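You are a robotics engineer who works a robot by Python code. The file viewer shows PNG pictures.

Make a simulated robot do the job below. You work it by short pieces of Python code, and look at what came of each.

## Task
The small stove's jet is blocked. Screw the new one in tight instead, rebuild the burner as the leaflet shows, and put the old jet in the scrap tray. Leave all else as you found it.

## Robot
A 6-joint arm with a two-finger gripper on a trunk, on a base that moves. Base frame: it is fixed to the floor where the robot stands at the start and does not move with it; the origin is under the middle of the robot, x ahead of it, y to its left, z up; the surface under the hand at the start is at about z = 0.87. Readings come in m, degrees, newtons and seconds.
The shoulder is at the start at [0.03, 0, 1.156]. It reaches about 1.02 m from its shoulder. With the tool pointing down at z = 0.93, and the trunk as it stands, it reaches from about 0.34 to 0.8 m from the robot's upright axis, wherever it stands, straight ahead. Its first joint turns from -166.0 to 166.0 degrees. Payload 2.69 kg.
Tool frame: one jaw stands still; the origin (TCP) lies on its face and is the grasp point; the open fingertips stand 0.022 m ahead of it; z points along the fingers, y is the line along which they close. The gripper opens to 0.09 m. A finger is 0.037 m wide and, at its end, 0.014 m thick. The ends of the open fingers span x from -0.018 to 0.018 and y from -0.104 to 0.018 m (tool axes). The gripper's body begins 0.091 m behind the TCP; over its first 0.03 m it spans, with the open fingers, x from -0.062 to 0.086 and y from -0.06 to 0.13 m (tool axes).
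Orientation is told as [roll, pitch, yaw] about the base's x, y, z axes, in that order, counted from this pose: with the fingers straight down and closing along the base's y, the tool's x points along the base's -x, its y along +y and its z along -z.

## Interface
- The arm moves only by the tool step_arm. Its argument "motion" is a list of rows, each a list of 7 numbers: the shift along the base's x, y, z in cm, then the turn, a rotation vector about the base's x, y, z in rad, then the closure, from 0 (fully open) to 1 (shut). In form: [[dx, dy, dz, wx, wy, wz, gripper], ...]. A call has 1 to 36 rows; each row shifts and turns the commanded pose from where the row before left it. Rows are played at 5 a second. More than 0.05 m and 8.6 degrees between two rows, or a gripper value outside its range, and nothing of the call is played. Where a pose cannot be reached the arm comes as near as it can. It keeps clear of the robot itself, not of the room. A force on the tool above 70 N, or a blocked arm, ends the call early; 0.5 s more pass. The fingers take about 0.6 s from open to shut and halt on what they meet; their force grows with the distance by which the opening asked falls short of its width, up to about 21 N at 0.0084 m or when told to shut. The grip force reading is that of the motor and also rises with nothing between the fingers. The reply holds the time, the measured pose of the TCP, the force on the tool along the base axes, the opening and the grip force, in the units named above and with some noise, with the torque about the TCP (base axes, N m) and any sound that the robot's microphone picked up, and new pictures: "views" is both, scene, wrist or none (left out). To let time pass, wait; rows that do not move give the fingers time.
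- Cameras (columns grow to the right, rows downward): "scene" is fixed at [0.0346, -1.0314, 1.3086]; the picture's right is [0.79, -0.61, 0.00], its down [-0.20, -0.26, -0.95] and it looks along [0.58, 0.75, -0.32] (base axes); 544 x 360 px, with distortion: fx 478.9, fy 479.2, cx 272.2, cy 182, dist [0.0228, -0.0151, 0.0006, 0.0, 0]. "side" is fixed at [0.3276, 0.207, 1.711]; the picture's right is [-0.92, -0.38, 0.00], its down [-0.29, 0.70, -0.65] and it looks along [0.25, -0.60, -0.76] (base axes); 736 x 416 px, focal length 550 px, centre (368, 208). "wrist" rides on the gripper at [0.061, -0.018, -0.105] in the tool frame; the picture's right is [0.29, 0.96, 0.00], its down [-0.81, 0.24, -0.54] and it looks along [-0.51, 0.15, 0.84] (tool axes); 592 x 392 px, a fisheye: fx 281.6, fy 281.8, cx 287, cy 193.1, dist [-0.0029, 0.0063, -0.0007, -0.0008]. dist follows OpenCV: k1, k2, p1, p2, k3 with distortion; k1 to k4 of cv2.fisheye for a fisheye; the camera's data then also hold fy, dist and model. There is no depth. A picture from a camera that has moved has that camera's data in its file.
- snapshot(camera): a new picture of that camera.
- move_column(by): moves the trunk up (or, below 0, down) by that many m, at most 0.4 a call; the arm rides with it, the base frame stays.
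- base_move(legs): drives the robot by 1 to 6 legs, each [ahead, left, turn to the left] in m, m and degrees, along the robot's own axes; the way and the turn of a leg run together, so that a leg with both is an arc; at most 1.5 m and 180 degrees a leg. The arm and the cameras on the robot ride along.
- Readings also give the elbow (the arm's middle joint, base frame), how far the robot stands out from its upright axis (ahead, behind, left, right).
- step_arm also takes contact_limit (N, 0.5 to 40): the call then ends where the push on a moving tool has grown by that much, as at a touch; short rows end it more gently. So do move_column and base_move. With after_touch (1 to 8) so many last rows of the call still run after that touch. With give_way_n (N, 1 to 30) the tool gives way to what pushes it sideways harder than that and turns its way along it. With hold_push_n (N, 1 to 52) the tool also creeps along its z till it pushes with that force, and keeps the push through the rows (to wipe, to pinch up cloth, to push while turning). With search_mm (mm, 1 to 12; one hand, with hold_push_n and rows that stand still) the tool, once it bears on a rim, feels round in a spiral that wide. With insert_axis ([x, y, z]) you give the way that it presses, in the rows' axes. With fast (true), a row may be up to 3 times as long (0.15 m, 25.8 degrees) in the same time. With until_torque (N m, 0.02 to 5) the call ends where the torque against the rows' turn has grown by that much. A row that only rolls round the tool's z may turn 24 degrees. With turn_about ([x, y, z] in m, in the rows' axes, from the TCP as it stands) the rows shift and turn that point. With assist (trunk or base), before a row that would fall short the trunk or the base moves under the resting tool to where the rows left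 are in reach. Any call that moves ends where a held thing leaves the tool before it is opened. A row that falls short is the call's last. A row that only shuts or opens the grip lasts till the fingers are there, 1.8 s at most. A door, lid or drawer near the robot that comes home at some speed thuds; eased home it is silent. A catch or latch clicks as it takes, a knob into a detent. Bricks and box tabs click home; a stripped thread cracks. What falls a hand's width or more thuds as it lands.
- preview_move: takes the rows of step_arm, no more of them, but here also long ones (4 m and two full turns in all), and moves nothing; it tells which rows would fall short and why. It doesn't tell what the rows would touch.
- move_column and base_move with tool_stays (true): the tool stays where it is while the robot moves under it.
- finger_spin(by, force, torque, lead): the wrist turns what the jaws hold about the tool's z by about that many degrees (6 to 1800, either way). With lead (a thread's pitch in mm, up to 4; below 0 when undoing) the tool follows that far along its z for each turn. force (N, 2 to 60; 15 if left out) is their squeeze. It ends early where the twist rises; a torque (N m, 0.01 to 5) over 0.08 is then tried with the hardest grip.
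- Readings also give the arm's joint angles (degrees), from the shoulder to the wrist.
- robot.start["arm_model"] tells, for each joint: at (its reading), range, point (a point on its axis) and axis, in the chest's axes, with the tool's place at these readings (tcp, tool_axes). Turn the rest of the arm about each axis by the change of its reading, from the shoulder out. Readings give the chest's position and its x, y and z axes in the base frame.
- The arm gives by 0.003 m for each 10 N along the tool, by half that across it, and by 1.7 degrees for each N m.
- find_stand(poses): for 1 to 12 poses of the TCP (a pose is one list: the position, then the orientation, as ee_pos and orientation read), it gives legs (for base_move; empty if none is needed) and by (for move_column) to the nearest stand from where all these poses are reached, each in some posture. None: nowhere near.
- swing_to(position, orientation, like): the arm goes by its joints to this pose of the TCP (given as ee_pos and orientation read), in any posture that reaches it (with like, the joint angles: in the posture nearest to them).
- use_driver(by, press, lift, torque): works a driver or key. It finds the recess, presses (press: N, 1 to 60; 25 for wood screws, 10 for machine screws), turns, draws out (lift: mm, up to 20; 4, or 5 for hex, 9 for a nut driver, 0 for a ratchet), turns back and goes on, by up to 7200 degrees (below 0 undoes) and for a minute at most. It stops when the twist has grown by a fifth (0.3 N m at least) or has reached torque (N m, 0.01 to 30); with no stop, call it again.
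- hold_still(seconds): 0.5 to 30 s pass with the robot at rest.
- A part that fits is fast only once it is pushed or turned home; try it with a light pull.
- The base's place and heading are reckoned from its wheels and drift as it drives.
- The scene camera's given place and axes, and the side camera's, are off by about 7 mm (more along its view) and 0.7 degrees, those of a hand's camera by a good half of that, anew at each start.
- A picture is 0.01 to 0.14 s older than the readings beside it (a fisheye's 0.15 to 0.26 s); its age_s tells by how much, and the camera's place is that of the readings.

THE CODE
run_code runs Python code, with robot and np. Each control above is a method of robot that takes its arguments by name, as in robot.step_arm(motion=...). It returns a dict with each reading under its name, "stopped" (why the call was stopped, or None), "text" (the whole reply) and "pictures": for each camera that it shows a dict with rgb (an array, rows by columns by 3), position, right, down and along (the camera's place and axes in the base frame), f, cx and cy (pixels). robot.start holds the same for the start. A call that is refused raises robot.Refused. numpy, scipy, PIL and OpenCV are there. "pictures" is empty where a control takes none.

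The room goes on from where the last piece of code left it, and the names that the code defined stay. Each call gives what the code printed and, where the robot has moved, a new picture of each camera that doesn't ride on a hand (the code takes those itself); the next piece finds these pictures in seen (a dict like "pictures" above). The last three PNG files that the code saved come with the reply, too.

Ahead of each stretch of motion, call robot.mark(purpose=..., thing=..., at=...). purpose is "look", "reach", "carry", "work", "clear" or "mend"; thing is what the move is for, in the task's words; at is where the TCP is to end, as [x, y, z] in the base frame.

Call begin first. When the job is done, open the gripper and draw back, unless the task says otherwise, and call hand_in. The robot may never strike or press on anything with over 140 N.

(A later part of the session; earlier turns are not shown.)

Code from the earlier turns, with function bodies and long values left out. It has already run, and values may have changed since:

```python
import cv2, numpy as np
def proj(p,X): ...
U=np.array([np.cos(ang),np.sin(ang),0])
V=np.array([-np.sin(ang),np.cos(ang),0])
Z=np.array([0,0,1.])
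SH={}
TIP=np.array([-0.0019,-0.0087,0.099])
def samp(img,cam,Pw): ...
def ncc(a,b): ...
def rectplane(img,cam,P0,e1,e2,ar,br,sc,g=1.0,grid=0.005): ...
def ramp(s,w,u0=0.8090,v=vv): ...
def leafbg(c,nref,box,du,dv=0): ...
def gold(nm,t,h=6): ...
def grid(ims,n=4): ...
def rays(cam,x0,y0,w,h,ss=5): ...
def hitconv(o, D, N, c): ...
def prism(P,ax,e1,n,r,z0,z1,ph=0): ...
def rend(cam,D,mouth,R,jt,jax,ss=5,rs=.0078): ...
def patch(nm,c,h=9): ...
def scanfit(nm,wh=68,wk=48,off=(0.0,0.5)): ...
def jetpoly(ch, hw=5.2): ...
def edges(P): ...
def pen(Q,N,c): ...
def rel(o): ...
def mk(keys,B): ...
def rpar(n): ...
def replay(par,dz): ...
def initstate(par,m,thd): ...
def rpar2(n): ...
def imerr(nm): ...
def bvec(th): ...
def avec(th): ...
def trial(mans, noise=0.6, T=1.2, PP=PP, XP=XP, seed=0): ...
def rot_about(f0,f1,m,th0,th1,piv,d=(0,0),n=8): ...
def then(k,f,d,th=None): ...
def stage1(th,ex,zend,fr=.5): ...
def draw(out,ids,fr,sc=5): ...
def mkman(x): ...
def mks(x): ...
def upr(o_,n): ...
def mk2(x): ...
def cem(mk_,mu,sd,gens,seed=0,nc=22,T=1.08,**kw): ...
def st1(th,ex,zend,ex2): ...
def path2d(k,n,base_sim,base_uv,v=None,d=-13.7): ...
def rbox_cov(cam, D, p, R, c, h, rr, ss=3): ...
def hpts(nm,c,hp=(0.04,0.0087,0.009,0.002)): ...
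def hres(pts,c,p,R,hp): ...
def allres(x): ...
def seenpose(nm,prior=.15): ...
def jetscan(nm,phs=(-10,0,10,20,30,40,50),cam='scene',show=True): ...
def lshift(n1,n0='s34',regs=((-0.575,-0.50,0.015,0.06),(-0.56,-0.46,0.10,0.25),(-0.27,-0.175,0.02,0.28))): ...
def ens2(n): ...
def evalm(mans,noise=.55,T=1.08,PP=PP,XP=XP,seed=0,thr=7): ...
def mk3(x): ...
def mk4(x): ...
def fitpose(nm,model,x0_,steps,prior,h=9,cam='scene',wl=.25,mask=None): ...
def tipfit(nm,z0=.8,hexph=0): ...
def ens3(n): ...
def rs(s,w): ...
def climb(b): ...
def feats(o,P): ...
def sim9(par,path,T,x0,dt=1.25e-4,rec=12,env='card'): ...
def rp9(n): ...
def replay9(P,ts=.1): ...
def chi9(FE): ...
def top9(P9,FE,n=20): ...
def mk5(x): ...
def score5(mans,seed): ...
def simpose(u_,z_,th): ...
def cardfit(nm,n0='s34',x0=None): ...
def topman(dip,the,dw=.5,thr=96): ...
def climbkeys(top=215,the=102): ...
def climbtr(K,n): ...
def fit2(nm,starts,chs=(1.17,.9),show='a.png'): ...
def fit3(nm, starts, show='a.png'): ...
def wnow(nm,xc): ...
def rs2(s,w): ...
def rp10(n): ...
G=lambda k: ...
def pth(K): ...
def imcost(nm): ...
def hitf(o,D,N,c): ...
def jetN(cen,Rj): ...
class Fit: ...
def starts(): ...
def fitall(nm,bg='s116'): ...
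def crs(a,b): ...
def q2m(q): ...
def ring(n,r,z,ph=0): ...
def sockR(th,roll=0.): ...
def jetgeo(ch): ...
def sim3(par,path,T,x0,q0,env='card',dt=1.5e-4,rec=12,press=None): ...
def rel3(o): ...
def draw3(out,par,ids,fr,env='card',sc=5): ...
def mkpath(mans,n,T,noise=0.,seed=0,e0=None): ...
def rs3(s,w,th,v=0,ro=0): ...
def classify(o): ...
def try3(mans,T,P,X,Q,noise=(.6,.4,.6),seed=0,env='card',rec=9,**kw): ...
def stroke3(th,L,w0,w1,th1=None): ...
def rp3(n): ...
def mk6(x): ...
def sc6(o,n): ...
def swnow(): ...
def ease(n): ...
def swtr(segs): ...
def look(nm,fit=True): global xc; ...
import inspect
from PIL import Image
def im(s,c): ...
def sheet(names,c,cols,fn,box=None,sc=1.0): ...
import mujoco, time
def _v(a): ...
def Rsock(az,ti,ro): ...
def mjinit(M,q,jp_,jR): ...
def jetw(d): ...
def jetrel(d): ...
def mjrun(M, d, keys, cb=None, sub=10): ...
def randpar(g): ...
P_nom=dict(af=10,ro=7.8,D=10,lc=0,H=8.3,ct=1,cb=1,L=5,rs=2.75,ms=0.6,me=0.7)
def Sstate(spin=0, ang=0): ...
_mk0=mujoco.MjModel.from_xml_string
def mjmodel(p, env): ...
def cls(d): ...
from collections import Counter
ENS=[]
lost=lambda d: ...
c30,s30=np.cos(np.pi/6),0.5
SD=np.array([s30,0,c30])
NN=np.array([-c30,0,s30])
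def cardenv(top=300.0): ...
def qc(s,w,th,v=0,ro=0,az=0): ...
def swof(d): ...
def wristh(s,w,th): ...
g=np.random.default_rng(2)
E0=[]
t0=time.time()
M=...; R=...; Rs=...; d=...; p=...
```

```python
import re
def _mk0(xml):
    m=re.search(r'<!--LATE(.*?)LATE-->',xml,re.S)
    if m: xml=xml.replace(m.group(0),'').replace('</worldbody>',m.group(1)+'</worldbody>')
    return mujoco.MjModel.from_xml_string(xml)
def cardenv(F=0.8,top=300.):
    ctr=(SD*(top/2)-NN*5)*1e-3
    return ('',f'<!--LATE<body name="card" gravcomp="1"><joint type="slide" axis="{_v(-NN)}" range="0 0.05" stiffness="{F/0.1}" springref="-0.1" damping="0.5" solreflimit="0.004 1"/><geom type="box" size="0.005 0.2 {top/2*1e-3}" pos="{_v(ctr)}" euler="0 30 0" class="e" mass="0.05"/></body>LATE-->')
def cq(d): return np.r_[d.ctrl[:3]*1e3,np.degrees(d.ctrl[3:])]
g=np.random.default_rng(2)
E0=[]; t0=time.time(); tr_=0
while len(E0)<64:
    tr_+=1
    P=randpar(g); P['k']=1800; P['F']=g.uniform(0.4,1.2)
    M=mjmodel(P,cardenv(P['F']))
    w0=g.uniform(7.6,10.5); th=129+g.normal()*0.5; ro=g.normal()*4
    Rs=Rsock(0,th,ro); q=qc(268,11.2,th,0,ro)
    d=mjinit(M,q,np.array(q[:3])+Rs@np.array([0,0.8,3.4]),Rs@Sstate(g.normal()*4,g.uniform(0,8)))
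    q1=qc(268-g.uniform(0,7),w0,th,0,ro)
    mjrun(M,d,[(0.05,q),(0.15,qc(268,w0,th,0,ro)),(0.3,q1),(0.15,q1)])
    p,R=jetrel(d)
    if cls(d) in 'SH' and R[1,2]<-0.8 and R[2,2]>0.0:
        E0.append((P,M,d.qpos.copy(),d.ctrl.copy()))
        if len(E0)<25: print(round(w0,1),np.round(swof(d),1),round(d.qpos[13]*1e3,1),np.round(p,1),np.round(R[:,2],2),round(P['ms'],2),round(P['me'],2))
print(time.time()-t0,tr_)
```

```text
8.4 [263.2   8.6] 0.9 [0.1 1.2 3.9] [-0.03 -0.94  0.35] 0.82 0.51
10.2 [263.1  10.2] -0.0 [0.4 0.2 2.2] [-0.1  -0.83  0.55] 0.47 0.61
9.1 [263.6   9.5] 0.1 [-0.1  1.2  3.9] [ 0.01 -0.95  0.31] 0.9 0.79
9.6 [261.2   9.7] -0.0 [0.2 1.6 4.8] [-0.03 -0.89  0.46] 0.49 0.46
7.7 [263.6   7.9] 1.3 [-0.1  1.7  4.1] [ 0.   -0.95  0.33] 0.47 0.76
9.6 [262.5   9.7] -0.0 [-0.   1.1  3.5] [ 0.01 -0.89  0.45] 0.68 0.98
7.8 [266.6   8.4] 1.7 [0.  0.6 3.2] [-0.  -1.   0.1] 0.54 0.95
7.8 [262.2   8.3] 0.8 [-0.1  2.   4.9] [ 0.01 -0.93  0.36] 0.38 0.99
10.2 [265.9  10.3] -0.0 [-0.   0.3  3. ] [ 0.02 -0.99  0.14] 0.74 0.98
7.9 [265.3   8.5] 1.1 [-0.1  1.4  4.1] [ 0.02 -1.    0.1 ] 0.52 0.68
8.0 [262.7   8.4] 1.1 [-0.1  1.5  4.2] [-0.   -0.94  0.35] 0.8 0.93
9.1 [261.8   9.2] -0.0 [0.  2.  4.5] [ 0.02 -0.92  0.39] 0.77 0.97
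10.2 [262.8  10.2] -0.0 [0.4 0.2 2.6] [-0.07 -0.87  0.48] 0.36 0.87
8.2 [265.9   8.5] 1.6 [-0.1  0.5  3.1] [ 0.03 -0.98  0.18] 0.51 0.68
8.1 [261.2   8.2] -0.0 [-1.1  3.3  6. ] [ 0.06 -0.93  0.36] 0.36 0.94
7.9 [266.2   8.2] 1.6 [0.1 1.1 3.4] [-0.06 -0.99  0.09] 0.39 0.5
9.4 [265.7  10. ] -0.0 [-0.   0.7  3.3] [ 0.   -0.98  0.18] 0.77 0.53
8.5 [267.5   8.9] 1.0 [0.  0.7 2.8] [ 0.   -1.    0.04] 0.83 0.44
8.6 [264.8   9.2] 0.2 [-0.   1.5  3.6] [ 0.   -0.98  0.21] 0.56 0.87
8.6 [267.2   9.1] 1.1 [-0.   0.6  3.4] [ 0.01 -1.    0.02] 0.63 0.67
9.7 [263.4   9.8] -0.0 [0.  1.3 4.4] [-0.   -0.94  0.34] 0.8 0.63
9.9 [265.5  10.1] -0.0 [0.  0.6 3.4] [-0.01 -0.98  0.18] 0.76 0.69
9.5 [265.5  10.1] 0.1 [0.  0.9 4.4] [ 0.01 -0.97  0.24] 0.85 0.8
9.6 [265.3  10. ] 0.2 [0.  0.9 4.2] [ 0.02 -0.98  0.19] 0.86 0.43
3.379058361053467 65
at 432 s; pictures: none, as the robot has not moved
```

```python
from concurrent.futures import ThreadPoolExecutor
POOL=ThreadPoolExecutor(2)
def thmax(s,w,h=82): return 90+np.degrees(np.arcsin(np.clip((1.4+s*c30+w*0.5-h)/267,0,0.95)))
def mkd(e):
    d=mujoco.MjData(e[1]); d.qpos[:]=e[2]; d.ctrl[:]=e[3]; mujoco.mj_forward(e[1],d); return d
def evalcard(wps,e,seed,fin=True,trace=None):
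    # wps: (T, s, dw from the present w, tilt, dv, droll)
    g=np.random.default_rng(seed); M=e[1]; d=mkd(e); q0=cq(d); w0=q0[:3]@NN
    ew=g.normal()*0.7; keys=[]
    for T,s,dw,th,v,ro in wps:
        w=w0+dw+ew+g.normal()*0.25
        keys.append((T,qc(s,w,min(th,thmax(s,9)),v,q0[5]+ro)))
    if fin:
        T,s,dw,th,v,ro=wps[-1]
        keys+=[(0.4,qc(s+25,w0+dw+12,thmax(s+25,20),v,q0[5]+ro)),(0.5,qc(s+70,120,152,v,q0[5]+ro)),(0.3,qc(s+70,120,152,v,q0[5]+ro))]
    for k in keys:
        ok=mjrun(M,d,[k],cb=lost,sub=20)
        if trace is not None: trace.append((swof(d),np.degrees(d.qpos[4]),*jetrel(d)))
        if not ok: return 'X'
    return cls(d)
def evalset(fn,x,E,seed=0): return list(POOL.map(lambda i: fn(x,E[i],seed*1000+i),range(len(E))))
t0=time.time()
for name,wps in {'stay':[(0.3,270,0,125,0,0)],
   'cont':[(0.3,264,0.5,123,0,0),(0.8,248,0,120,0,0)],
   'climb+vault':[(0.8,292,0.5,131,0,0),(0.4,284,1,131,0,0),(0.6,268,0,131,0,0)],
   'climb+vault2':[(0.8,292,0.5,131,0,0),(0.4,284,1.5,131,0,0),(0.6,272,0.5,131,0,0)],
   'climb':[(0.8,292,0.5,131,0,0)]}.items():
    print(name,Counter(evalset(evalcard,wps,E0)),round(time.time()-t0))
```

```text
stay Counter({'X': 55, 'S': 9}) 3
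cont Counter({'X': 59, 'N': 5}) 7
climb+vault Counter({'N': 39, 'X': 25}) 16
climb+vault2 Counter({'X': 32, 'N': 26, 'S': 4, 'H': 2}) 26
climb Counter({'S': 53, 'X': 11}) 34
at 432 s; pictures: none, as the robot has not moved
```

```python
def evalc(wps,e,seed,trace=None,keep=False,sw=0.5):
    g=np.random.default_rng(seed); M=e[1]; d=mkd(e); q0=cq(d); w0=q0[:3]@NN
    ew=g.normal()*sw; keys=[]
    for T,s,dw,th,v,ro in wps:
        w=w0+dw+ew+g.normal()*0.2
        keys.append((T,qc(s,w,min(th,thmax(s,9)),v,q0[5]+ro)))
    for k in keys:
        ok=mjrun(M,d,[k],cb=lost,sub=20)
        if trace is not None: trace.append((swof(d),np.degrees(d.qpos[4]),*jetrel(d)))
        if not ok: return ('X',None) if keep else 'X'
    return (cls(d),(e[0],M,d.qpos.copy(),d.ctrl.copy())) if keep else cls(d)
w0s=np.array([(e[3][:3]*1e3)@NN for e in E0])
t0=time.time()
for dw in (-2,-1,0,1):
    wps=[(0.2,270,dw,125,0,0),(0.8,294,dw,131,0,0),(0.1,294,dw,131,0,0)]
    r=evalset(lambda x,e,s: evalc(x,e,s,keep=True),wps,E0)
    print(dw,Counter(a for a,_ in r),np.round(w0s[[a=='X' for a,_ in r]],1),round(time.time()-t0))
    ang=[np.degrees(np.arcsin(jetrel(mkd(b))[1][2,2])) for a,b in r if b]
    print(np.round(np.percentile(ang,[5,25,50,75,95])))
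    if dw==-1: E1=[b for a,b in r if b]
```

```text
-2 Counter({'S': 61, 'I': 3}) [] 6
[-8. -4. -1.  0.  2.]
-1 Counter({'S': 61, 'I': 2, 'L': 1}) [] 11
[-8. -4. -1.  0.  2.]
0 Counter({'S': 61, 'I': 3}) [] 16
[-8. -4. -1.  0.  2.]
1 Counter({'S': 58, 'I': 3, 'H': 2, 'L': 1}) [] 21
[-13.  -4.  -1.   0.   9.]
at 432 s; pictures: none, as the robot has not moved
```

```python
def exitkeys(q,s,w):
    return [(max(0.1,(296-s)/40),qc(296,w,131,q[1],q[5])),(0.25,qc(320,w+22,137,q[1],q[5])),(0.5,qc(370,90,155,q[1],q[5])),(0.3,qc(370,90,155,q[1],q[5]))]
def evalv(wps,e,seed):
    c,e2=evalc(wps,e,seed,keep=True,sw=0.4)
    if c in 'NP':
        d=mkd(e2); q=cq(d); s,w=q[:3]@SD,q[:3]@NN
        ok=mjrun(e[1],d,exitkeys(q,s,w),cb=lost,sub=20)
        return c+(cls(d) if ok else 'X')
    return c
E1=[e for e in E1 if cls(mkd(e))=='S']
def score(r):
    sc={'NN':1,'PN':1,'S':0.3,'H':0.3,'X':-1,'NX':-1,'PX':-0.5}
    return np.mean([sc.get(a,0.0 if len(a)==1 else 0.4) for a in r])
def mkv(x):
    s=294; W=[]
    for i in range(4):
        ds=x[2*i]; s=min(296,s-ds); W.append((max(0.15,abs(ds)/35),s,x[2*i+1],131,0,0))
    W.append((0.15,*W[-1][1:])); return W
def cem(mk,ev,E,mu,sg,gens,pop=14,ne=14,el=4,tl=200,seed=0,sc=None):
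    g=np.random.default_rng(seed); mu=np.array(mu,float); sg=np.array(sg,float); t0=time.time(); sc=sc or score
    for it in range(gens):
        X=mu+sg*g.normal(size=(pop,len(mu))); X[0]=mu
        Es=[E[i] for i in g.choice(len(E),ne,replace=False)]
        S=np.array([sc(evalset(ev,mk(x),Es,seed=it+seed*100)) for x in X]); o=np.argsort(-S)[:el]
        wt=np.log(el+0.5)-np.log(np.arange(1,el+1)); wt/=wt.sum()
        sg=np.sqrt(0.7*sg**2+0.3*(wt@(X[o]-mu)**2)); mu=0.3*mu+0.7*(wt@X[o])
        print(it,round(S[0],2),round(S.mean(),2),round(S.max(),2),np.round(mu,1),round(time.time()-t0))
        if time.time()-t0>tl: break
    return mu,sg
for x in ([5,1,5,2,5,1.5,6,0.5],[5,0,5,0,5,0,6,0],[5,1,5,1,5,0,6,-1],[5,2,5,2,5,1,2,0]):
    print(x,Counter(evalset(evalv,mkv(x),E1)))
```

```text
[5, 1, 5, 2, 5, 1.5, 6, 0.5] Counter({'NN': 33, 'PN': 14, 'H': 8, 'S': 2, 'PX': 2, 'NX': 1, 'PH': 1})
[5, 0, 5, 0, 5, 0, 6, 0] Counter({'NN': 16, 'H': 14, 'PX': 13, 'PN': 9, 'S': 5, 'L': 3, 'PH': 1})
[5, 1, 5, 1, 5, 0, 6, -1] Counter({'H': 16, 'PX': 14, 'NN': 13, 'PN': 7, 'PH': 4, 'NX': 3, 'L': 3, 'S': 1})
[5, 2, 5, 2, 5, 1, 2, 0] Counter({'NN': 18, 'H': 12, 'PX': 11, 'PN': 6, 'S': 5, 'PH': 3, 'L': 3, 'PP': 2, 'PS': 1})
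at 432 s; pictures: none, as the robot has not moved
```

```python
mu_v,sg_v=cem(mkv,evalv,E1,[5,1.2,5,2.3,5,2,6,1],[2,0.8,2,0.8,2,0.8,3,1],12,pop=10,ne=14,tl=170)
r=evalset(evalv,mkv(mu_v),E1,seed=77); print(Counter(r))
w1=np.array([(e[3][:3]*1e3)@NN for e in E1])
for i in np.argsort(w1): print(round(w1[i],1),r[i],end=' | ')
```

```text
0 0.9 0.54 0.9 [5.4 1.2 4.9 2.2 4.6 2.  5.6 1.2] 15
1 0.59 0.66 0.93 [5.1 0.6 6.4 2.5 4.7 2.1 7.6 1.3] 34
2 0.47 0.64 0.88 [6.9 0.1 5.9 2.2 5.1 2.  7.2 0.6] 54
3 0.84 0.8 0.91 [5.4 0.1 5.4 2.6 5.7 1.9 8.4 0.5] 78
4 0.8 0.7 0.96 [ 5.6  0.   6.1  2.5  5.9  2.  11.2  0.2] 96
5 0.91 0.82 0.91 [ 6.  -0.   5.4  2.3  6.4  2.  10.7  0.3] 117
6 0.81 0.68 0.9 [ 7.2 -0.3  4.1  2.3  5.4  2.1 10.4 -0. ] 138
7 0.71 0.66 0.79 [ 7.9 -0.2  4.4  2.5  4.7  1.9 11.4  0.2] 158
8 0.81 0.83 1.0 [ 9.3 -0.1  4.8  2.7  4.5  2.1  9.9  0.4] 180
Counter({'NN': 39, 'PN': 13, 'H': 6, 'PH': 1, 'PX': 1, 'NX': 1})
6.0 H | 6.4 NN | 6.5 NN | 6.5 NN | 6.5 NN | 6.5 PN | 6.7 NN | 6.7 NN | 6.9 H | 6.9 H | 6.9 PN | 7.0 NN | 7.0 NN | 7.1 NN | 7.2 H | 7.2 NN | 7.2 NN | 7.3 H | 7.3 NN | 7.3 NN | 7.3 PN | 7.3 PN | 7.4 PN | 7.5 PN | 7.5 NN | 7.5 PN | 7.5 NN | 7.5 PN | 7.6 NN | 7.6 NX | 7.7 PN | 7.7 PH | 7.7 NN | 7.7 NN | 7.8 NN | 8.0 NN | 8.0 PN | 8.1 NN | 8.1 NN | 8.3 NN | 8.3 NN | 8.3 NN | 8.4 NN | 8.4 PX | 8.4 NN | 8.5 NN | 8.5 NN | 8.6 PN | 8.6 NN | 8.6 NN | 8.6 PN | 8.8 NN | 9.0 NN | 9.0 PN | 9.1 NN | 9.3 NN | 9.4 NN | 9.4 NN | 9.4 NN | 9.5 NN | 9.9 H |
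at 432 s; pictures: none, as the robot has not moved
```

```python
import cv2
def cardpt(s,v,w=0,u0=0.8285): return U*u0+V*v+Z*0.8711+(U*0.5+Z*c30)*s*1e-3+(-U*c30+Z*0.5)*w*1e-3
def cardshift(n1,n0='s121',cam='side',ss=(255,295),vs=(-0.36,-0.22)):
    c=SH[n0][cam]
    pts=np.array([proj(c,cardpt(s,v)) for s in ss for v in vs]).reshape(-1,2)
    x0,y0=np.floor(pts.min(0)).astype(int); x1,y1=np.ceil(pts.max(0)).astype(int)
    mask=np.zeros(c['rgb'].shape[:2],np.uint8); cv2.fillConvexPoly(mask,np.round(pts[[0,1,3,2]]).astype(np.int32),1)
    A=cv2.GaussianBlur(SH[n0][cam]['rgb'].astype(np.float32).mean(2),(0,0),0.8); B=cv2.GaussianBlur(SH[n1][cam]['rgb'].astype(np.float32).mean(2),(0,0),0.8)
    W=np.eye(2,3,dtype=np.float32)
    _,W=cv2.findTransformECC(B,A,W,cv2.MOTION_TRANSLATION,(3,100,1e-6),mask,1)
    sh=-W[:,2]
    m=cardpt(np.mean(ss),np.mean(vs)); dpx=np.ravel(proj(c,cardpt(np.mean(ss),np.mean(vs),-1))-proj(c,m))
    return np.round(sh,2), round(float(sh@dpx/(dpx@dpx)),2), np.round(dpx,2)
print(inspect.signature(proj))
for n in ['s116','s117','s118','s119','s120','s121','s122']:
    p,R=SH[n]['cmd'][0],SH[n]['cmd'][1]
    tip=p+R@TIP; rel=tip-cardpt(0,0); pm=np.array(SH[n]['r']['ee_pos'])
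    print(n,'s,w',np.round([rel@(U*0.5+Z*c30)*1e3,rel@(-U*c30+Z*0.5)*1e3],1),'meas-cmd',np.round((pm-p)*1e3,1),cardshift(n,cam='side'),cardshift(n,cam='scene'))
```

```text
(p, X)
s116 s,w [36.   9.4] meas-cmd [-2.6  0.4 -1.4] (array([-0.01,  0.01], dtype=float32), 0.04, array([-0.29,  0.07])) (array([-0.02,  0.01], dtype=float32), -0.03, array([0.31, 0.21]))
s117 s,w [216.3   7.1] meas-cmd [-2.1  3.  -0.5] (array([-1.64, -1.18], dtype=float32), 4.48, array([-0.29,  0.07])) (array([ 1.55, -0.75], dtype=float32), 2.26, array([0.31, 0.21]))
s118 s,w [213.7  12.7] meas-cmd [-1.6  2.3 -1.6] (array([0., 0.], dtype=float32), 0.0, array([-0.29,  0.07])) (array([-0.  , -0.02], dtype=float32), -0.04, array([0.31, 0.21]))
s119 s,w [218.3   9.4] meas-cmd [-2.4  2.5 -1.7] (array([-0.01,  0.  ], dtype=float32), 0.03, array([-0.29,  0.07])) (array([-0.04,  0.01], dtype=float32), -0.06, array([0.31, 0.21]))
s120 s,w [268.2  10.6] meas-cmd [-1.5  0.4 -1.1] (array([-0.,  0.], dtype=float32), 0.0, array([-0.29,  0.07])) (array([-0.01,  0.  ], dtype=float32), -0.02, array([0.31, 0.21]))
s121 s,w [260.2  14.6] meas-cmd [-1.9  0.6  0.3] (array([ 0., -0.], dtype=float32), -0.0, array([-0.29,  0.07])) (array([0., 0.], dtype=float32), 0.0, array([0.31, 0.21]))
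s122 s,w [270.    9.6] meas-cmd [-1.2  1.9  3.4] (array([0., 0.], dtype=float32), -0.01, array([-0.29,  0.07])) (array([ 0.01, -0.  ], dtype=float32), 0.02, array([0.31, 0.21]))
at 432 s; pictures: none, as the robot has not moved
```

```python
t0=time.time()
for n in ['s120','s121']:
    print(n); r=fitall(n); print(type(r), round(time.time()-t0))
ims=[]
for n in ['s119','s120','s121','s122']:
    p,R=SH[n]['cmd'][0],SH[n]['cmd'][1]; tip=p+R@TIP; row=[]
    for c in ('scene','side'):
        px=np.ravel(proj(SH[n][c],tip)); x,y=int(round(px[0])),int(round(px[1]))
        A=np.pad(SH[n][c]['rgb'],((30,30),(30,30),(0,0)))[y+30-16:y+30+16,x+30-16:x+30+16]
        row.append(np.array(Image.fromarray(np.clip(A,0,255).astype(np.uint8)).resize((384,384),Image.BICUBIC)))
    ims.append(np.vstack(row))
Image.fromarray(np.hstack(ims)).save('c.png')
```

```text
s120
s120 476 S az270 el90 r0 head [ 0.5 -0.4  3.3] shank [-0.19 -0.98 -0.02] sock [ 0.2  2.1 -3.4]
s120 518 S az270 el55 r30 head [ 0.1 -0.9  3.7] shank [-0.11 -0.96  0.24] sock [ 0.6  2.7 -3.6]
s120 518 S az330 el90 r0 head [-0.4 -0.4  3.4] shank [ 0.76 -0.11 -0.64] sock [ 1.1  2.1 -3.3]
s120 520 R30 head [ 0.1 -1.3  4.1] shank [ 0.41 -0.09 -0.91] sock [ 0.7  2.8 -3.6]
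s120 592 Nout0 head [ 0.  -1.5  3.3] shank [-0.21  0.13  0.97] sock [ 0.5  3.  -3.6]
s120 520 R30 head [ 0.1 -1.3  4.1] shank [ 0.41 -0.09 -0.91] sock [ 0.7  2.8 -3.6]
<class 'tuple'> 28
s121
s121 407 S az270 el55 r30 head [-0.2  0.7  3. ] shank [-0.22 -0.96  0.19] sock [ 1.5  1.3 -2.9]
s121 408 S az270 el90 r0 head [0.2 0.3 2.9] shank [-0.15 -0.99 -0.02] sock [ 1.   1.4 -2.9]
s121 484 R0 head [0.  0.2 2.7] shank [ 0.08 -0.04 -1.  ] sock [ 1.3  1.5 -2.9]
s121 498 R30 head [0.3 0.1 3.1] shank [ 0.25 -0.07 -0.97] sock [ 1.1  1.7 -3. ]
s121 560 Nout0 head [ 0.4 -0.1  2.7] shank [-0.24  0.23  0.94] sock [ 0.8  1.7 -3. ]
s121 484 R0 head [0.  0.2 2.7] shank [ 0.08 -0.04 -1.  ] sock [ 1.3  1.5 -2.9]
<class 'tuple'> 57
at 432 s; pictures: c.png
```

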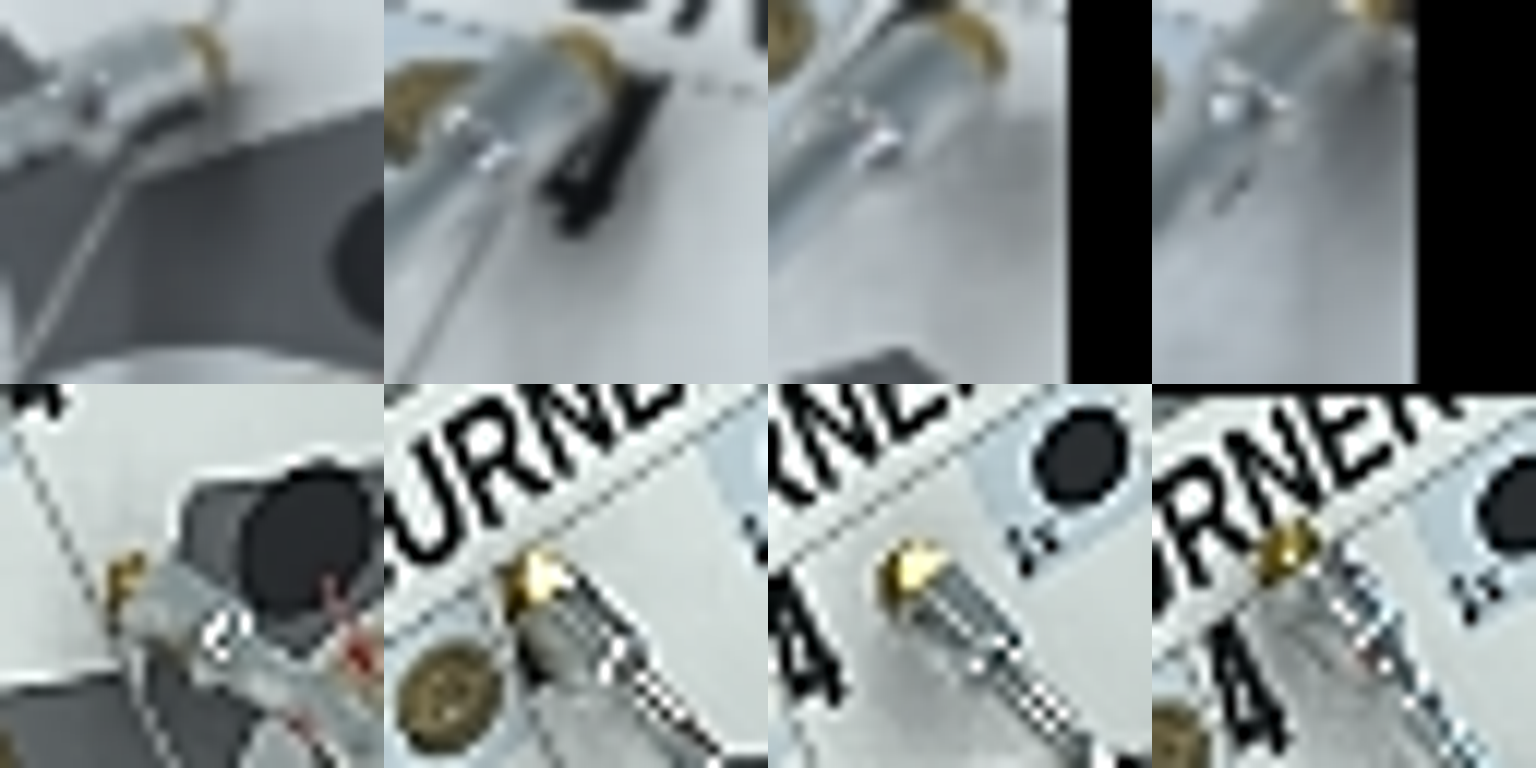

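```python
c=SH['s122']['side']
A=np.clip(c['rgb'],0,255).astype(np.uint8)
curves=[np.array([cardpt(s,v) for v in np.linspace(-0.56,-0.16,20)]) for s in (290,300,310)]
I=Image.fromarray(A[0:110,170:370]).resize((1400,770),Image.BICUBIC)
from PIL import ImageDraw
D_=ImageDraw.Draw(I)
for cv_,col in zip(curves,['red','lime','blue']):
    px=(np.array(proj(c,cv_))-[170,0]+0.5)*7
    for p_ in px: D_.ellipse([p_[0]-2,p_[1]-2,p_[0]+2,p_[1]+2],fill=col)
I.save('a.png')
c=SH['s122']['scene']; A=np.clip(c['rgb'],0,255).astype(np.uint8)
I=Image.fromarray(A[80:170,394:544]).resize((1200,720),Image.BICUBIC); D_=ImageDraw.Draw(I)
for cv_,col in zip(curves,['red','lime','blue']):
    px=(np.array(proj(c,cv_))-[394,80]+0.5)*8
    for p_ in px: D_.ellipse([p_[0]-2,p_[1]-2,p_[0]+2,p_[1]+2],fill=col)
I.save('b.png')
def randpar(g):
    c=g.choice([0,0.5,1.0,1.0])
    return dict(af=g.uniform(9.5,10.8),ro=g.uniform(7.3,7.9),D=g.uniform(8,11),lc=g.choice([0,0,0.4,0.8]),box=g.choice([0,0,0.5]),H=g.uniform(7.6,8.5),ct=c,cb=c*g.choice([0,0,1]),L=g.uniform(4.6,5.6),rs=g.uniform(2.6,3.0),ms=g.uniform(0.3,1.0),me=g.uniform(0.4,1.0),tc=g.choice([0.004,0.005]),dt=0.002 if g.random()<0.5 else 0.001,ir=g.choice([3,10]),k=1800,F=g.uniform(0.4,1.2))
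g=np.random.default_rng(5); E2=[]; n=0; t0=time.time()
while len(E2)<80 and time.time()-t0<120:
    n+=1; P=randpar(g); P['dt']=0.002; M=mjmodel(P,cardenv(P['F'],top=304)); ro=g.normal()*4
    q=qc(260,40,150,0,ro); Rs=Rsock(0,150,ro)
    d=mjinit(M,q,np.array(q[:3])+Rs@np.array([0,0.6,3.6]),Rs@Sstate(g.normal()*3,3))
    q1=qc(260,40,121,0,ro)
    if mjrun(M,d,[(0.2,q),(0.6,q1),(1.0,q1)],cb=lost,sub=20) and cls(d)=='S':
        p,R=jetrel(d); E2.append((P,M,d.qpos.copy(),d.ctrl.copy()))
        if len(E2)<25: print({k:round(float(v),1) for k,v in P.items() if k in('af','lc','box','ct','cb','ms','H')},np.round(p,1),np.round(R[:,2],2))
print(n,len(E2),time.time()-t0)
```

```text
{'af': 10.2, 'lc': 0.4, 'box': 0.0, 'H': 7.7, 'ct': 1.0, 'cb': 1.0, 'ms': 1.0} [-0.   0.2  1.2] [ 0.01 -0.95  0.3 ]
{'af': 10.5, 'lc': 0.4, 'box': 0.0, 'H': 7.9, 'ct': 1.0, 'cb': 1.0, 'ms': 1.0} [0.  0.2 0.9] [-0.01 -0.94  0.34]
{'af': 10.7, 'lc': 0.8, 'box': 0.0, 'H': 8.3, 'ct': 1.0, 'cb': 1.0, 'ms': 1.0} [-0.1  0.2  0.6] [ 0.04 -0.92  0.38]
{'af': 10.4, 'lc': 0.0, 'box': 0.5, 'H': 8.3, 'ct': 1.0, 'cb': 1.0, 'ms': 0.9} [-0.  -0.   2.2] [ 0.02 -0.99  0.11]
{'af': 10.5, 'lc': 0.8, 'box': 0.0, 'H': 7.6, 'ct': 1.0, 'cb': 0.0, 'ms': 0.3} [-0.   0.4  0.8] [ 0.02 -0.87  0.49]
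{'af': 10.6, 'lc': 0.0, 'box': 0.0, 'H': 8.0, 'ct': 1.0, 'cb': 1.0, 'ms': 0.8} [-0.   0.2  1.2] [ 0.01 -0.94  0.33]
{'af': 10.7, 'lc': 0.8, 'box': 0.0, 'H': 8.4, 'ct': 1.0, 'cb': 1.0, 'ms': 0.7} [-0.2  0.1  0.7] [ 0.07 -0.91  0.4 ]
{'af': 10.7, 'lc': 0.4, 'box': 0.0, 'H': 7.8, 'ct': 1.0, 'cb': 1.0, 'ms': 0.8} [-0.1  0.2  0.6] [ 0.02 -0.9   0.43]
{'af': 10.6, 'lc': 0.4, 'box': 0.0, 'H': 8.1, 'ct': 1.0, 'cb': 1.0, 'ms': 1.0} [ 0.1 -0.1  1.7] [-0.03 -0.98  0.19]
{'af': 10.6, 'lc': 0.4, 'box': 0.0, 'H': 7.6, 'ct': 1.0, 'cb': 1.0, 'ms': 0.8} [0.1 0.2 0.5] [-0.03 -0.89  0.46]
{'af': 10.6, 'lc': 0.0, 'box': 0.5, 'H': 7.8, 'ct': 1.0, 'cb': 1.0, 'ms': 0.8} [-0.   0.2  1. ] [ 0.01 -0.93  0.36]
{'af': 10.8, 'lc': 0.0, 'box': 0.5, 'H': 7.8, 'ct': 1.0, 'cb': 1.0, 'ms': 0.8} [-0.1  0.2  0.7] [ 0.01 -0.92  0.4 ]
{'af': 10.2, 'lc': 0.0, 'box': 0.0, 'H': 8.2, 'ct': 1.0, 'cb': 1.0, 'ms': 0.9} [ 0.2 -4.9  5.9] [-0.04 -0.78 -0.63]
{'af': 10.8, 'lc': 0.8, 'box': 0.5, 'H': 7.9, 'ct': 1.0, 'cb': 1.0, 'ms': 0.5} [-0.1  0.2  0.9] [ 0.01 -0.92  0.38]
{'af': 10.6, 'lc': 0.0, 'box': 0.0, 'H': 7.7, 'ct': 1.0, 'cb': 1.0, 'ms': 0.6} [0.  0.2 0.9] [-0.   -0.92  0.39]
{'af': 10.7, 'lc': 0.8, 'box': 0.0, 'H': 7.8, 'ct': 1.0, 'cb': 0.0, 'ms': 0.3} [0.  0.4 0.7] [-0.   -0.87  0.49]
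{'af': 10.6, 'lc': 0.8, 'box': 0.0, 'H': 7.7, 'ct': 1.0, 'cb': 0.0, 'ms': 0.5} [0.1 0.5 0.8] [-0.04 -0.91  0.42]
{'af': 10.8, 'lc': 0.0, 'box': 0.0, 'H': 7.9, 'ct': 0.5, 'cb': 0.0, 'ms': 0.3} [0.1 0.2 2. ] [ 0.05 -0.99  0.12]
{'af': 10.8, 'lc': 0.0, 'box': 0.0, 'H': 7.6, 'ct': 1.0, 'cb': 0.0, 'ms': 0.6} [0.  0.5 1.4] [ 0.03 -0.98  0.22]
{'af': 10.8, 'lc': 0.8, 'box': 0.0, 'H': 8.0, 'ct': 1.0, 'cb': 1.0, 'ms': 0.5} [ 0.1 -0.3  1.3] [-0.08 -0.97  0.24]
{'af': 10.8, 'lc': 0.0, 'box': 0.5, 'H': 7.7, 'ct': 1.0, 'cb': 1.0, 'ms': 0.9} [-0.1  0.2  0.6] [ 0.01 -0.91  0.41]
{'af': 10.6, 'lc': 0.4, 'box': 0.0, 'H': 7.6, 'ct': 1.0, 'cb': 1.0, 'ms': 0.9} [-0.1  0.2  0.4] [ 0.04 -0.91  0.42]
{'af': 10.4, 'lc': 0.4, 'box': 0.5, 'H': 7.7, 'ct': 1.0, 'cb': 1.0, 'ms': 0.7} [0.  0.2 1.2] [-0.01 -0.94  0.33]
{'af': 10.6, 'lc': 0.4, 'box': 0.5, 'H': 8.1, 'ct': 1.0, 'cb': 1.0, 'ms': 0.8} [-0.   0.2  1.3] [ 0.01 -0.95  0.31]
2135 80 74.11683702468872
at 432 s; pictures: a.png, b.png
```

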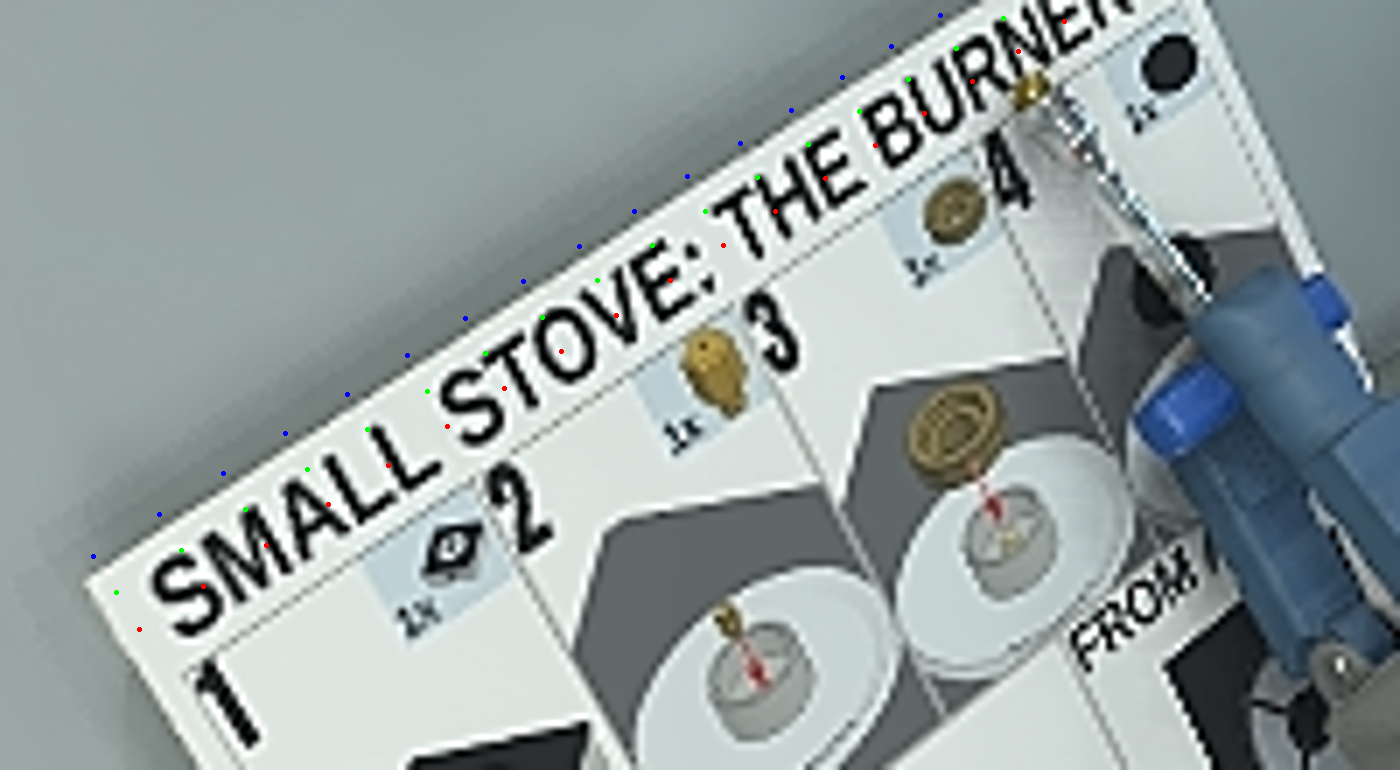

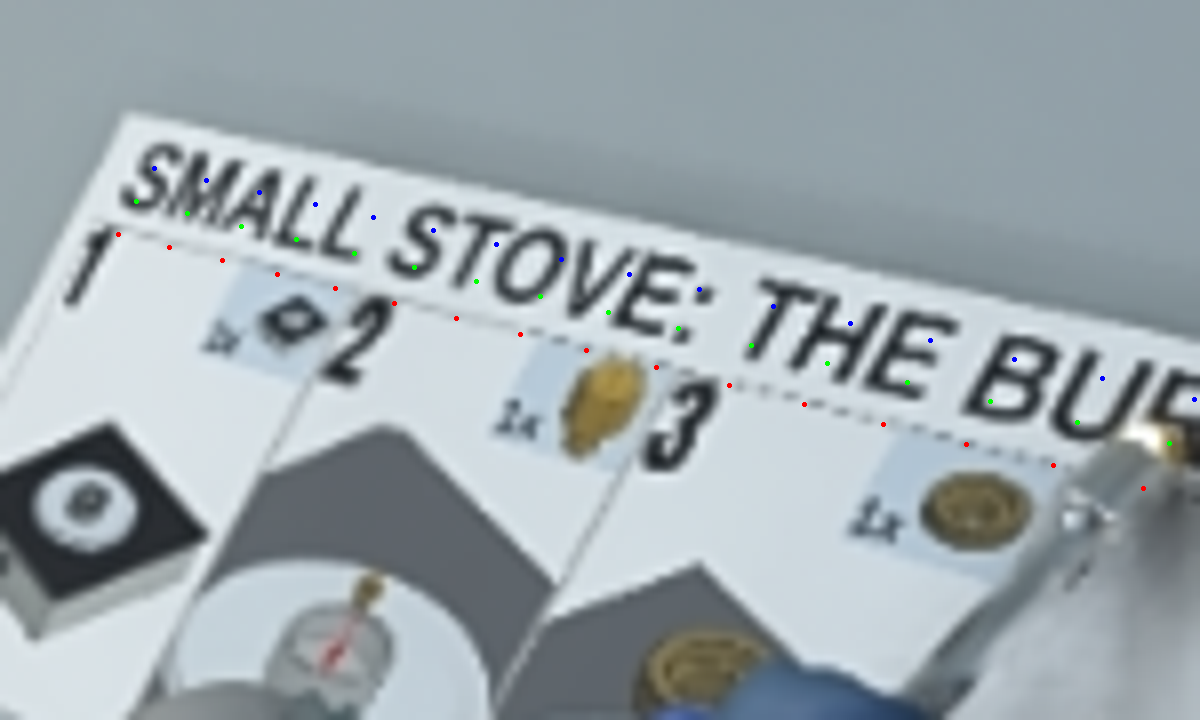

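```python
_mj_old=mjmodel
def mjmodel2(p,env):
    M=_mj_old(p,env); M.opt.noslip_iterations=p.get('ns',0); return M
def freetest(P,g,th=121):
    M=mjmodel2(P,cardenv(P['F'],top=306)); ro=g.normal()*4
    q=qc(260,40,150,0,ro); Rs=Rsock(0,150,ro)
    d=mjinit(M,q,np.array(q[:3])+Rs@np.array([0,0.6,3.6]),Rs@Sstate(g.normal()*3,3))
    q1=qc(260,40,th,0,ro)
    if mjrun(M,d,[(0.2,q),(0.5,q1),(0.7,q1)],cb=lost,sub=20) and cls(d)=='S' and jetrel(d)[0][1]>-1.2: return (P,M,d.qpos.copy(),d.ctrl.copy())
for opt in (dict(ns=5,ir=1),dict(ns=5,ir=10),dict(ns=0,ir=100),dict(ns=3,ir=10,ms=1.3)):
    g=np.random.default_rng(6); t0=time.time(); ok=[]
    for i in range(80):
        P=randpar(g); P['dt']=0.002; P.update(opt); e=freetest(P,g)
        if e: ok.append((jetrel(mkd(e))[0][2],P['cb'],P['ms'],P['af']))
    print(opt,len(ok),round(time.time()-t0)); print(np.round(sorted(ok),1).tolist())
```

```text
{'ns': 5, 'ir': 1} 2 3
[[1.6, 1.0, 1.0, 10.2], [1.7, 0.5, 0.9, 10.7]]
{'ns': 5, 'ir': 10} 2 3
[[1.6, 1.0, 1.0, 10.2], [1.7, 0.5, 0.9, 10.7]]
{'ns': 0, 'ir': 100} 2 3
[[1.6, 1.0, 1.0, 10.2], [1.7, 0.5, 0.9, 10.7]]
{'ns': 3, 'ir': 10, 'ms': 1.3} 26 4
[[0.7, 1.0, 1.3, 10.8], [0.8, 1.0, 1.3, 10.7], [0.8, 1.0, 1.3, 10.2], [1.2, 0.5, 1.3, 10.8], [1.3, 0.0, 1.3, 10.4], [1.3, 1.0, 1.3, 10.5], [1.6, 1.0, 1.3, 10.2], [1.7, 1.0, 1.3, 10.0], [1.8, 0.5, 1.3, 10.7], [1.8, 0.0, 1.3, 10.8], [1.8, 1.0, 1.3, 10.0], [2.2, 0.0, 1.3, 10.6], [2.4, 1.0, 1.3, 10.3], [2.4, 0.0, 1.3, 10.5], [2.5, 0.0, 1.3, 10.2], [2.5, 0.5, 1.3, 10.5], [2.6, 0.0, 1.3, 10.4], [2.7, 0.0, 1.3, 10.2], [2.7, 0.0, 1.3, 10.3], [3.0, 0.0, 1.3, 10.7], [3.0, 0.0, 1.3, 9.9], [3.0, 0.0, 1.3, 10.4], [3.1, 0.0, 1.3, 9.6], [3.1, 0.5, 1.3, 10.4], [3.2, 0.0, 1.3, 9.6], [3.3, 1.0, 1.3, 9.9]]
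at 432 s; pictures: none, as the robot has not moved
```

```python
def randpar(g):
    c=g.choice([0,0.5,1.0,1.0])
    return dict(af=g.uniform(9.5,10.7),ro=g.uniform(7.3,7.9),D=g.uniform(7.3,10),lc=g.choice([0,0,0.4]),box=g.choice([0,0,0.5]),H=g.uniform(7.8,8.5),ct=c,cb=g.choice([0,0,0,c,c,1.5]),L=g.uniform(4.6,5.6),rs=g.uniform(2.6,3.0),ms=g.uniform(0.6,1.45),me=g.uniform(0.5,1.1),tc=g.choice([0.004,0.005]),dt=0.002,ir=10,ns=g.choice([0,3]),k=1800,F=g.uniform(0.4,1.2))
g=np.random.default_rng(7); E2=[]; n=0; t0=time.time()
while len(E2)<80 and time.time()-t0<100:
    n+=1; e=freetest(randpar(g),g)
    if e and jetrel(mkd(e))[0][2]>1.4: E2.append(e)
print(n,len(E2),round(time.time()-t0))
print('ms',np.round(np.percentile([e[0]['ms'] for e in E2],[5,25,50,75,95]),2),'out',np.round(np.percentile([jetrel(mkd(e))[0][2] for e in E2],[5,25,50,75,95]),2))
def climbE(e,seed,wc=8.5):
    g=np.random.default_rng(seed); M=e[1]; d=mkd(e); ro=cq(d)[5]; w=wc+g.normal()*0.5
    ok=mjrun(M,d,[(0.3,qc(276,13,129,0,ro)),(0.2,qc(276,13,129,0,ro)),(0.5,qc(296,12.5,131,0,ro)),(0.3,qc(296,w,131,0,ro)),(0.2,qc(296,w,131,0,ro))],cb=lost,sub=10)
    return (cls(d),(e[0],M,d.qpos.copy(),d.ctrl.copy()))
r=evalset(lambda x,e,s: climbE(e,s),None,E2); print(Counter(a for a,_ in r))
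E3=[b for a,b in r if a=='S']
print('rock',np.round(np.percentile([e[2][13]*1e3 for e in E3],[5,25,50,75,95]),1))
print('strut',np.round(np.percentile([e[2][13]*1e3+(e[3][:3]*1e3)@NN for e in E3],[5,25,50,75,95]),1))
def mkv(x):
    s=296; W=[]
    for i in range(4):
        ds=x[2*i]; s=min(297,s-ds); W.append((max(0.15,abs(ds)/35),s,x[2*i+1],131,0,0))
    W.append((0.15,*W[-1][1:])); return W
def exitkeys(q,s,w):
    return [(max(0.1,(298-s)/50),qc(298,w+3,131,q[1],q[5])),(0.25,qc(322,w+25,137,q[1],q[5])),(0.5,qc(400,120,165,q[1],q[5])),(0.4,qc(400,120,165,q[1],q[5]))]
def thmax(s,w,h=79): return 90+np.degrees(np.arcsin(np.clip((1.4+s*c30+w*0.5-h)/267,0,0.95)))
for x in (mu_v,[5,1,5,2,5,1.5,6,0.5],[5,1,5,1,5,0,10,-1]):
    print(np.round(x,1),Counter(evalset(evalv,mkv(x),E3)))
```

```text
691 80 27
ms [0.88 1.16 1.34 1.4  1.44] out [1.5  1.92 2.28 2.78 3.13]
Counter({'S': 46, 'X': 22, 'I': 8, 'L': 4})
rock [-0.   0.7  1.3  1.8  2.5]
strut [ 8.8  9.4  9.6 10.1 11.2]
[ 9.3 -0.1  4.8  2.7  4.5  2.1  9.9  0.4] Counter({'NN': 30, 'PN': 6, 'PH': 3, 'H': 3, 'S': 1, 'PX': 1, 'PP': 1, 'NH': 1})
[5.  1.  5.  2.  5.  1.5 6.  0.5] Counter({'NN': 20, 'H': 11, 'S': 6, 'PN': 3, 'PH': 3, 'NH': 1, 'PP': 1, 'PX': 1})
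[ 5  1  5  1  5  0 10 -1] Counter({'NN': 14, 'PN': 11, 'PX': 8, 'PP': 6, 'H': 4, 'PH': 3})
at 432 s; pictures: none, as the robot has not moved
```

```python
def mjrun(M,d,keys,cb=None,sub=10,tau=0.05,trace=None):
    # smooth (two first-order lags) playback; ends settled only if the last key is a hold
    dt=M.opt.timestep; sub=max(1,int(round(0.01/dt))); h=sub*dt; al=1-np.exp(-h/tau)
    q0=d.ctrl.copy(); f1=q0.copy(); f2=q0.copy(); i=0
    for T,q in keys:
        q1=np.r_[np.array(q[:3])*1e-3,np.radians(q[3:])]; n=max(1,int(round(T/h)))
        for j in range(n):
            f1+=al*(q0+(q1-q0)*((j+1)/n)-f1); f2+=al*(f1-f2); d.ctrl[:]=f2; mujoco.mj_step(M,d,sub); i+=1
            if cb and i%5==0 and cb(d): return False
        if trace is not None: trace.append((cq(d),*jetrel(d),d.qpos.copy()))
        q0=q1
    return True
def evalc(wps,e,seed,trace=None,keep=False,sw=0.5):
    g=np.random.default_rng(seed); M=e[1]; d=mkd(e); q0=cq(d); w0=q0[:3]@NN
    ew=g.normal()*sw; keys=[]
    for T,s,dw,th,v,ro in wps:
        keys.append((T,qc(s,w0+dw+ew+g.normal()*0.2,min(th,thmax(s,9)),v,q0[5]+ro)))
    keys.append((0.3,keys[-1][1]))
    if not mjrun(M,d,keys,cb=lost,trace=trace): return ('X',None) if keep else 'X'
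    return (cls(d),(e[0],M,d.qpos.copy(),d.ctrl.copy())) if keep else cls(d)
g=np.random.default_rng(8); E2=[]; n=0; t0=time.time()
def freetest(P,g,th=121.5):
    M=mjmodel2(P,cardenv(P['F'],top=306)); ro=g.normal()*4
    q=qc(260,15,140,0,ro); Rs=Rsock(0,140,ro)
    d=mjinit(M,q,np.array(q[:3])+Rs@np.array([0,0.5,3.4]),Rs@Sstate(g.normal()*3,3))
    q1=qc(260,15,th,0,ro)
    if mjrun(M,d,[(0.15,q),(0.4,q1),(1.0,q1)],cb=lost) and cls(d)=='S' and jetrel(d)[0][1]>-1.2: return (P,M,d.qpos.copy(),d.ctrl.copy())
while len(E2)<90 and time.time()-t0<100:
    n+=1; e=freetest(randpar(g),g)
    if e and jetrel(mkd(e))[0][2]>1.4: E2.append(e)
print(n,len(E2),round(time.time()-t0))
print('ms',np.round(np.percentile([e[0]['ms'] for e in E2],[5,25,50,75,95]),2),'out',np.round(np.percentile([jetrel(mkd(e))[0][2] for e in E2],[5,25,50,75,95]),2))
def climbE(e,seed,wc=8.5,wm=12.5):
    g=np.random.default_rng(seed); M=e[1]; d=mkd(e); ro=cq(d)[5]; ew=g.normal()*0.6; w=wc+ew
    ok=mjrun(M,d,[(0.5,qc(276,13+ew,129,0,ro)),(0.2,qc(276,13+ew,129,0,ro)),(0.2,qc(282,wm+ew,129,0,ro)),(0.6,qc(296,wm+ew,131,0,ro)),(0.4,qc(296,w,131,0,ro)),(0.35,qc(296,w,131,0,ro))],cb=lost)
    return (cls(d),(e[0],M,d.qpos.copy(),d.ctrl.copy()))
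for wm in (8.5,10.5,12.5):
    r=evalset(lambda x,e,s: climbE(e,s,8.5,wm),None,E2); print(wm,Counter(a for a,_ in r))
E3=[b for a,b in r if a=='S']
```

```text
369 90 24
ms [0.84 1.02 1.2  1.3  1.43] out [1.59 2.27 2.8  3.11 3.64]
8.5 Counter({'S': 50, 'X': 23, 'I': 16, 'L': 1})
10.5 Counter({'S': 51, 'X': 23, 'I': 15, 'L': 1})
12.5 Counter({'S': 52, 'X': 23, 'I': 14, 'L': 1})
at 432 s; pictures: none, as the robot has not moved
```

```python
bad=[i for i,(a,_) in enumerate(r) if a in 'XI']
for i in bad[:10]:
    e=E2[i]; d=mkd(e); ro=cq(d)[5]; tr=[]; p,R=jetrel(d)
    mjrun(e[1],d,[(0.5,qc(276,13,129,0,ro)),(0.2,qc(276,13,129,0,ro)),(0.2,qc(282,12.5,129,0,ro)),(0.6,qc(296,12.5,131,0,ro)),(0.4,qc(296,8.5,131,0,ro))],trace=tr)
    print(r[i][0],{k:round(float(v),2) for k,v in e[0].items() if k in('af','lc','box','ct','cb','ms','ns')},np.round(p,1),np.round(R[:,2],2))
    print('    ',[(np.round(t[1],1).tolist(),np.round(t[2][:,2],1).tolist()) for t in tr[:4]])
```

```text
X {'af': 9.62, 'lc': 0.0, 'box': 0.0, 'ct': 0.5, 'cb': 1.5, 'ms': 1.21, 'ns': 3.0} [-0.  -1.   3.2] [ 0.01 -1.   -0.06]
     [([0.8, -14.0, 1.8], [-0.1, 0.4, -0.9]), ([-3.0, -16.4, -2.9], [-0.0, 1.0, 0.3]), ([-3.4, -16.1, -5.0], [0.1, 0.9, 0.5]), ([23.4, -100.4, -293.9], [-0.3, 0.2, 0.9])]
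X {'af': 10.0, 'lc': 0.0, 'box': 0.5, 'ct': 1.0, 'cb': 1.0, 'ms': 1.12, 'ns': 0.0} [ 0.  -0.4  3. ] [-0.   -1.   -0.01]
     [([-1.2, -12.1, -1.2], [-0.3, 0.1, -0.9]), ([-1.3, -12.9, -2.9], [-0.2, 0.4, -0.9]), ([-0.9, -15.0, -5.8], [-0.5, 0.7, -0.5]), ([-6.2, -19.0, -36.8], [-0.5, 0.1, -0.9])]
X {'af': 10.07, 'lc': 0.0, 'box': 0.0, 'ct': 0.5, 'cb': 1.5, 'ms': 1.1, 'ns': 3.0} [ 0.  -1.   3.1] [-0.   -1.   -0.04]
     [([-1.8, -12.9, -2.0], [0.8, 0.4, -0.5]), ([-1.0, -12.6, -4.0], [0.9, 0.5, -0.1]), ([-1.1, -12.9, -5.5], [0.8, 0.5, 0.1]), ([-0.4, -13.5, -17.8], [0.4, 0.8, 0.4])]
X {'af': 10.67, 'lc': 0.0, 'box': 0.0, 'ct': 1.0, 'cb': 0.0, 'ms': 1.37, 'ns': 3.0} [-0.   0.4  2.4] [ 0.01 -0.99  0.17]
     [([1.1, -10.2, 5.4], [-0.4, 0.1, -0.9]), ([0.8, -11.7, 3.2], [-0.0, 0.2, -1.0]), ([1.7, -13.3, 1.6], [-0.2, 0.4, -0.9]), ([-1.0, -11.9, -13.2], [-0.0, -0.2, 1.0])]
X {'af': 9.57, 'lc': 0.0, 'box': 0.0, 'ct': 1.0, 'cb': 1.0, 'ms': 1.02, 'ns': 3.0} [-0.  -0.4  3.1] [-0.   -1.   -0.06]
     [([-0.7, -13.8, 1.7], [-0.2, 0.5, -0.9]), ([-0.5, -13.6, -6.8], [-0.6, 0.6, -0.5]), ([-0.9, -13.3, -9.0], [-0.6, 0.6, -0.4]), ([-9.5, -104.8, -340.3], [0.3, 0.2, -0.9])]
X {'af': 10.52, 'lc': 0.0, 'box': 0.5, 'ct': 0.5, 'cb': 0.0, 'ms': 1.19, 'ns': 0.0} [ 0.  -0.2  3.5] [-0.01 -1.   -0.08]
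     [([0.0, -9.0, 5.6], [0.0, -0.3, -0.9]), ([0.0, -10.1, 5.0], [0.0, -0.2, -1.0]), ([0.1, -11.1, 4.0], [0.0, 0.0, -1.0]), ([-0.2, -11.4, 3.9], [0.0, 0.1, -1.0])]
I {'af': 9.54, 'lc': 0.0, 'box': 0.0, 'ct': 1.0, 'cb': 0.0, 'ms': 1.43, 'ns': 3.0} [-0.   0.5  3.4] [ 0.   -1.    0.04]
     [([1.6, -8.3, 5.8], [-0.2, -0.4, -0.9]), ([1.6, -8.3, 5.7], [-0.1, -0.4, -0.9]), ([1.7, -8.3, 5.6], [-0.0, -0.4, -0.9]), ([1.6, -8.5, 5.5], [0.0, -0.3, -0.9])]
I {'af': 10.5, 'lc': 0.0, 'box': 0.5, 'ct': 1.0, 'cb': 1.0, 'ms': 0.89, 'ns': 0.0} [-0.   0.2  1.5] [ 0.01 -0.95  0.31]
     [([0.6, -8.8, 5.1], [-0.1, -0.4, -0.9]), ([0.8, -8.8, 5.1], [-0.1, -0.4, -0.9]), ([1.0, -8.8, 5.1], [-0.1, -0.4, -0.9]), ([1.2, -8.9, 5.0], [-0.0, -0.3, -0.9])]
X {'af': 10.23, 'lc': 0.4, 'box': 0.5, 'ct': 0.5, 'cb': 0.0, 'ms': 1.2, 'ns': 3.0} [-0.  -0.4  3.8] [-0.01 -0.99 -0.15]
     [([-0.5, -9.1, 5.4], [0.1, -0.3, -1.0]), ([-0.2, -11.0, 3.9], [-0.0, 0.0, -1.0]), ([-0.3, -11.1, 3.9], [-0.0, 0.1, -1.0]), ([-5.8, -14.7, -5.4], [0.3, 0.6, 0.7])]
X {'af': 10.52, 'lc': 0.4, 'box': 0.0, 'ct': 1.0, 'cb': 0.0, 'ms': 1.14, 'ns': 3.0} [0.2 0.4 2.3] [-0.04 -0.99  0.15]
     [([-0.7, -10.9, 4.0], [0.0, 0.0, -1.0]), ([-1.0, -12.3, 3.3], [0.0, 0.2, -1.0]), ([0.4, -15.5, 0.2], [-0.4, 0.6, -0.7]), ([-5.1, -11.8, -14.2], [0.3, -0.0, 1.0])]
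at 432 s; pictures: none, as the robot has not moved
```

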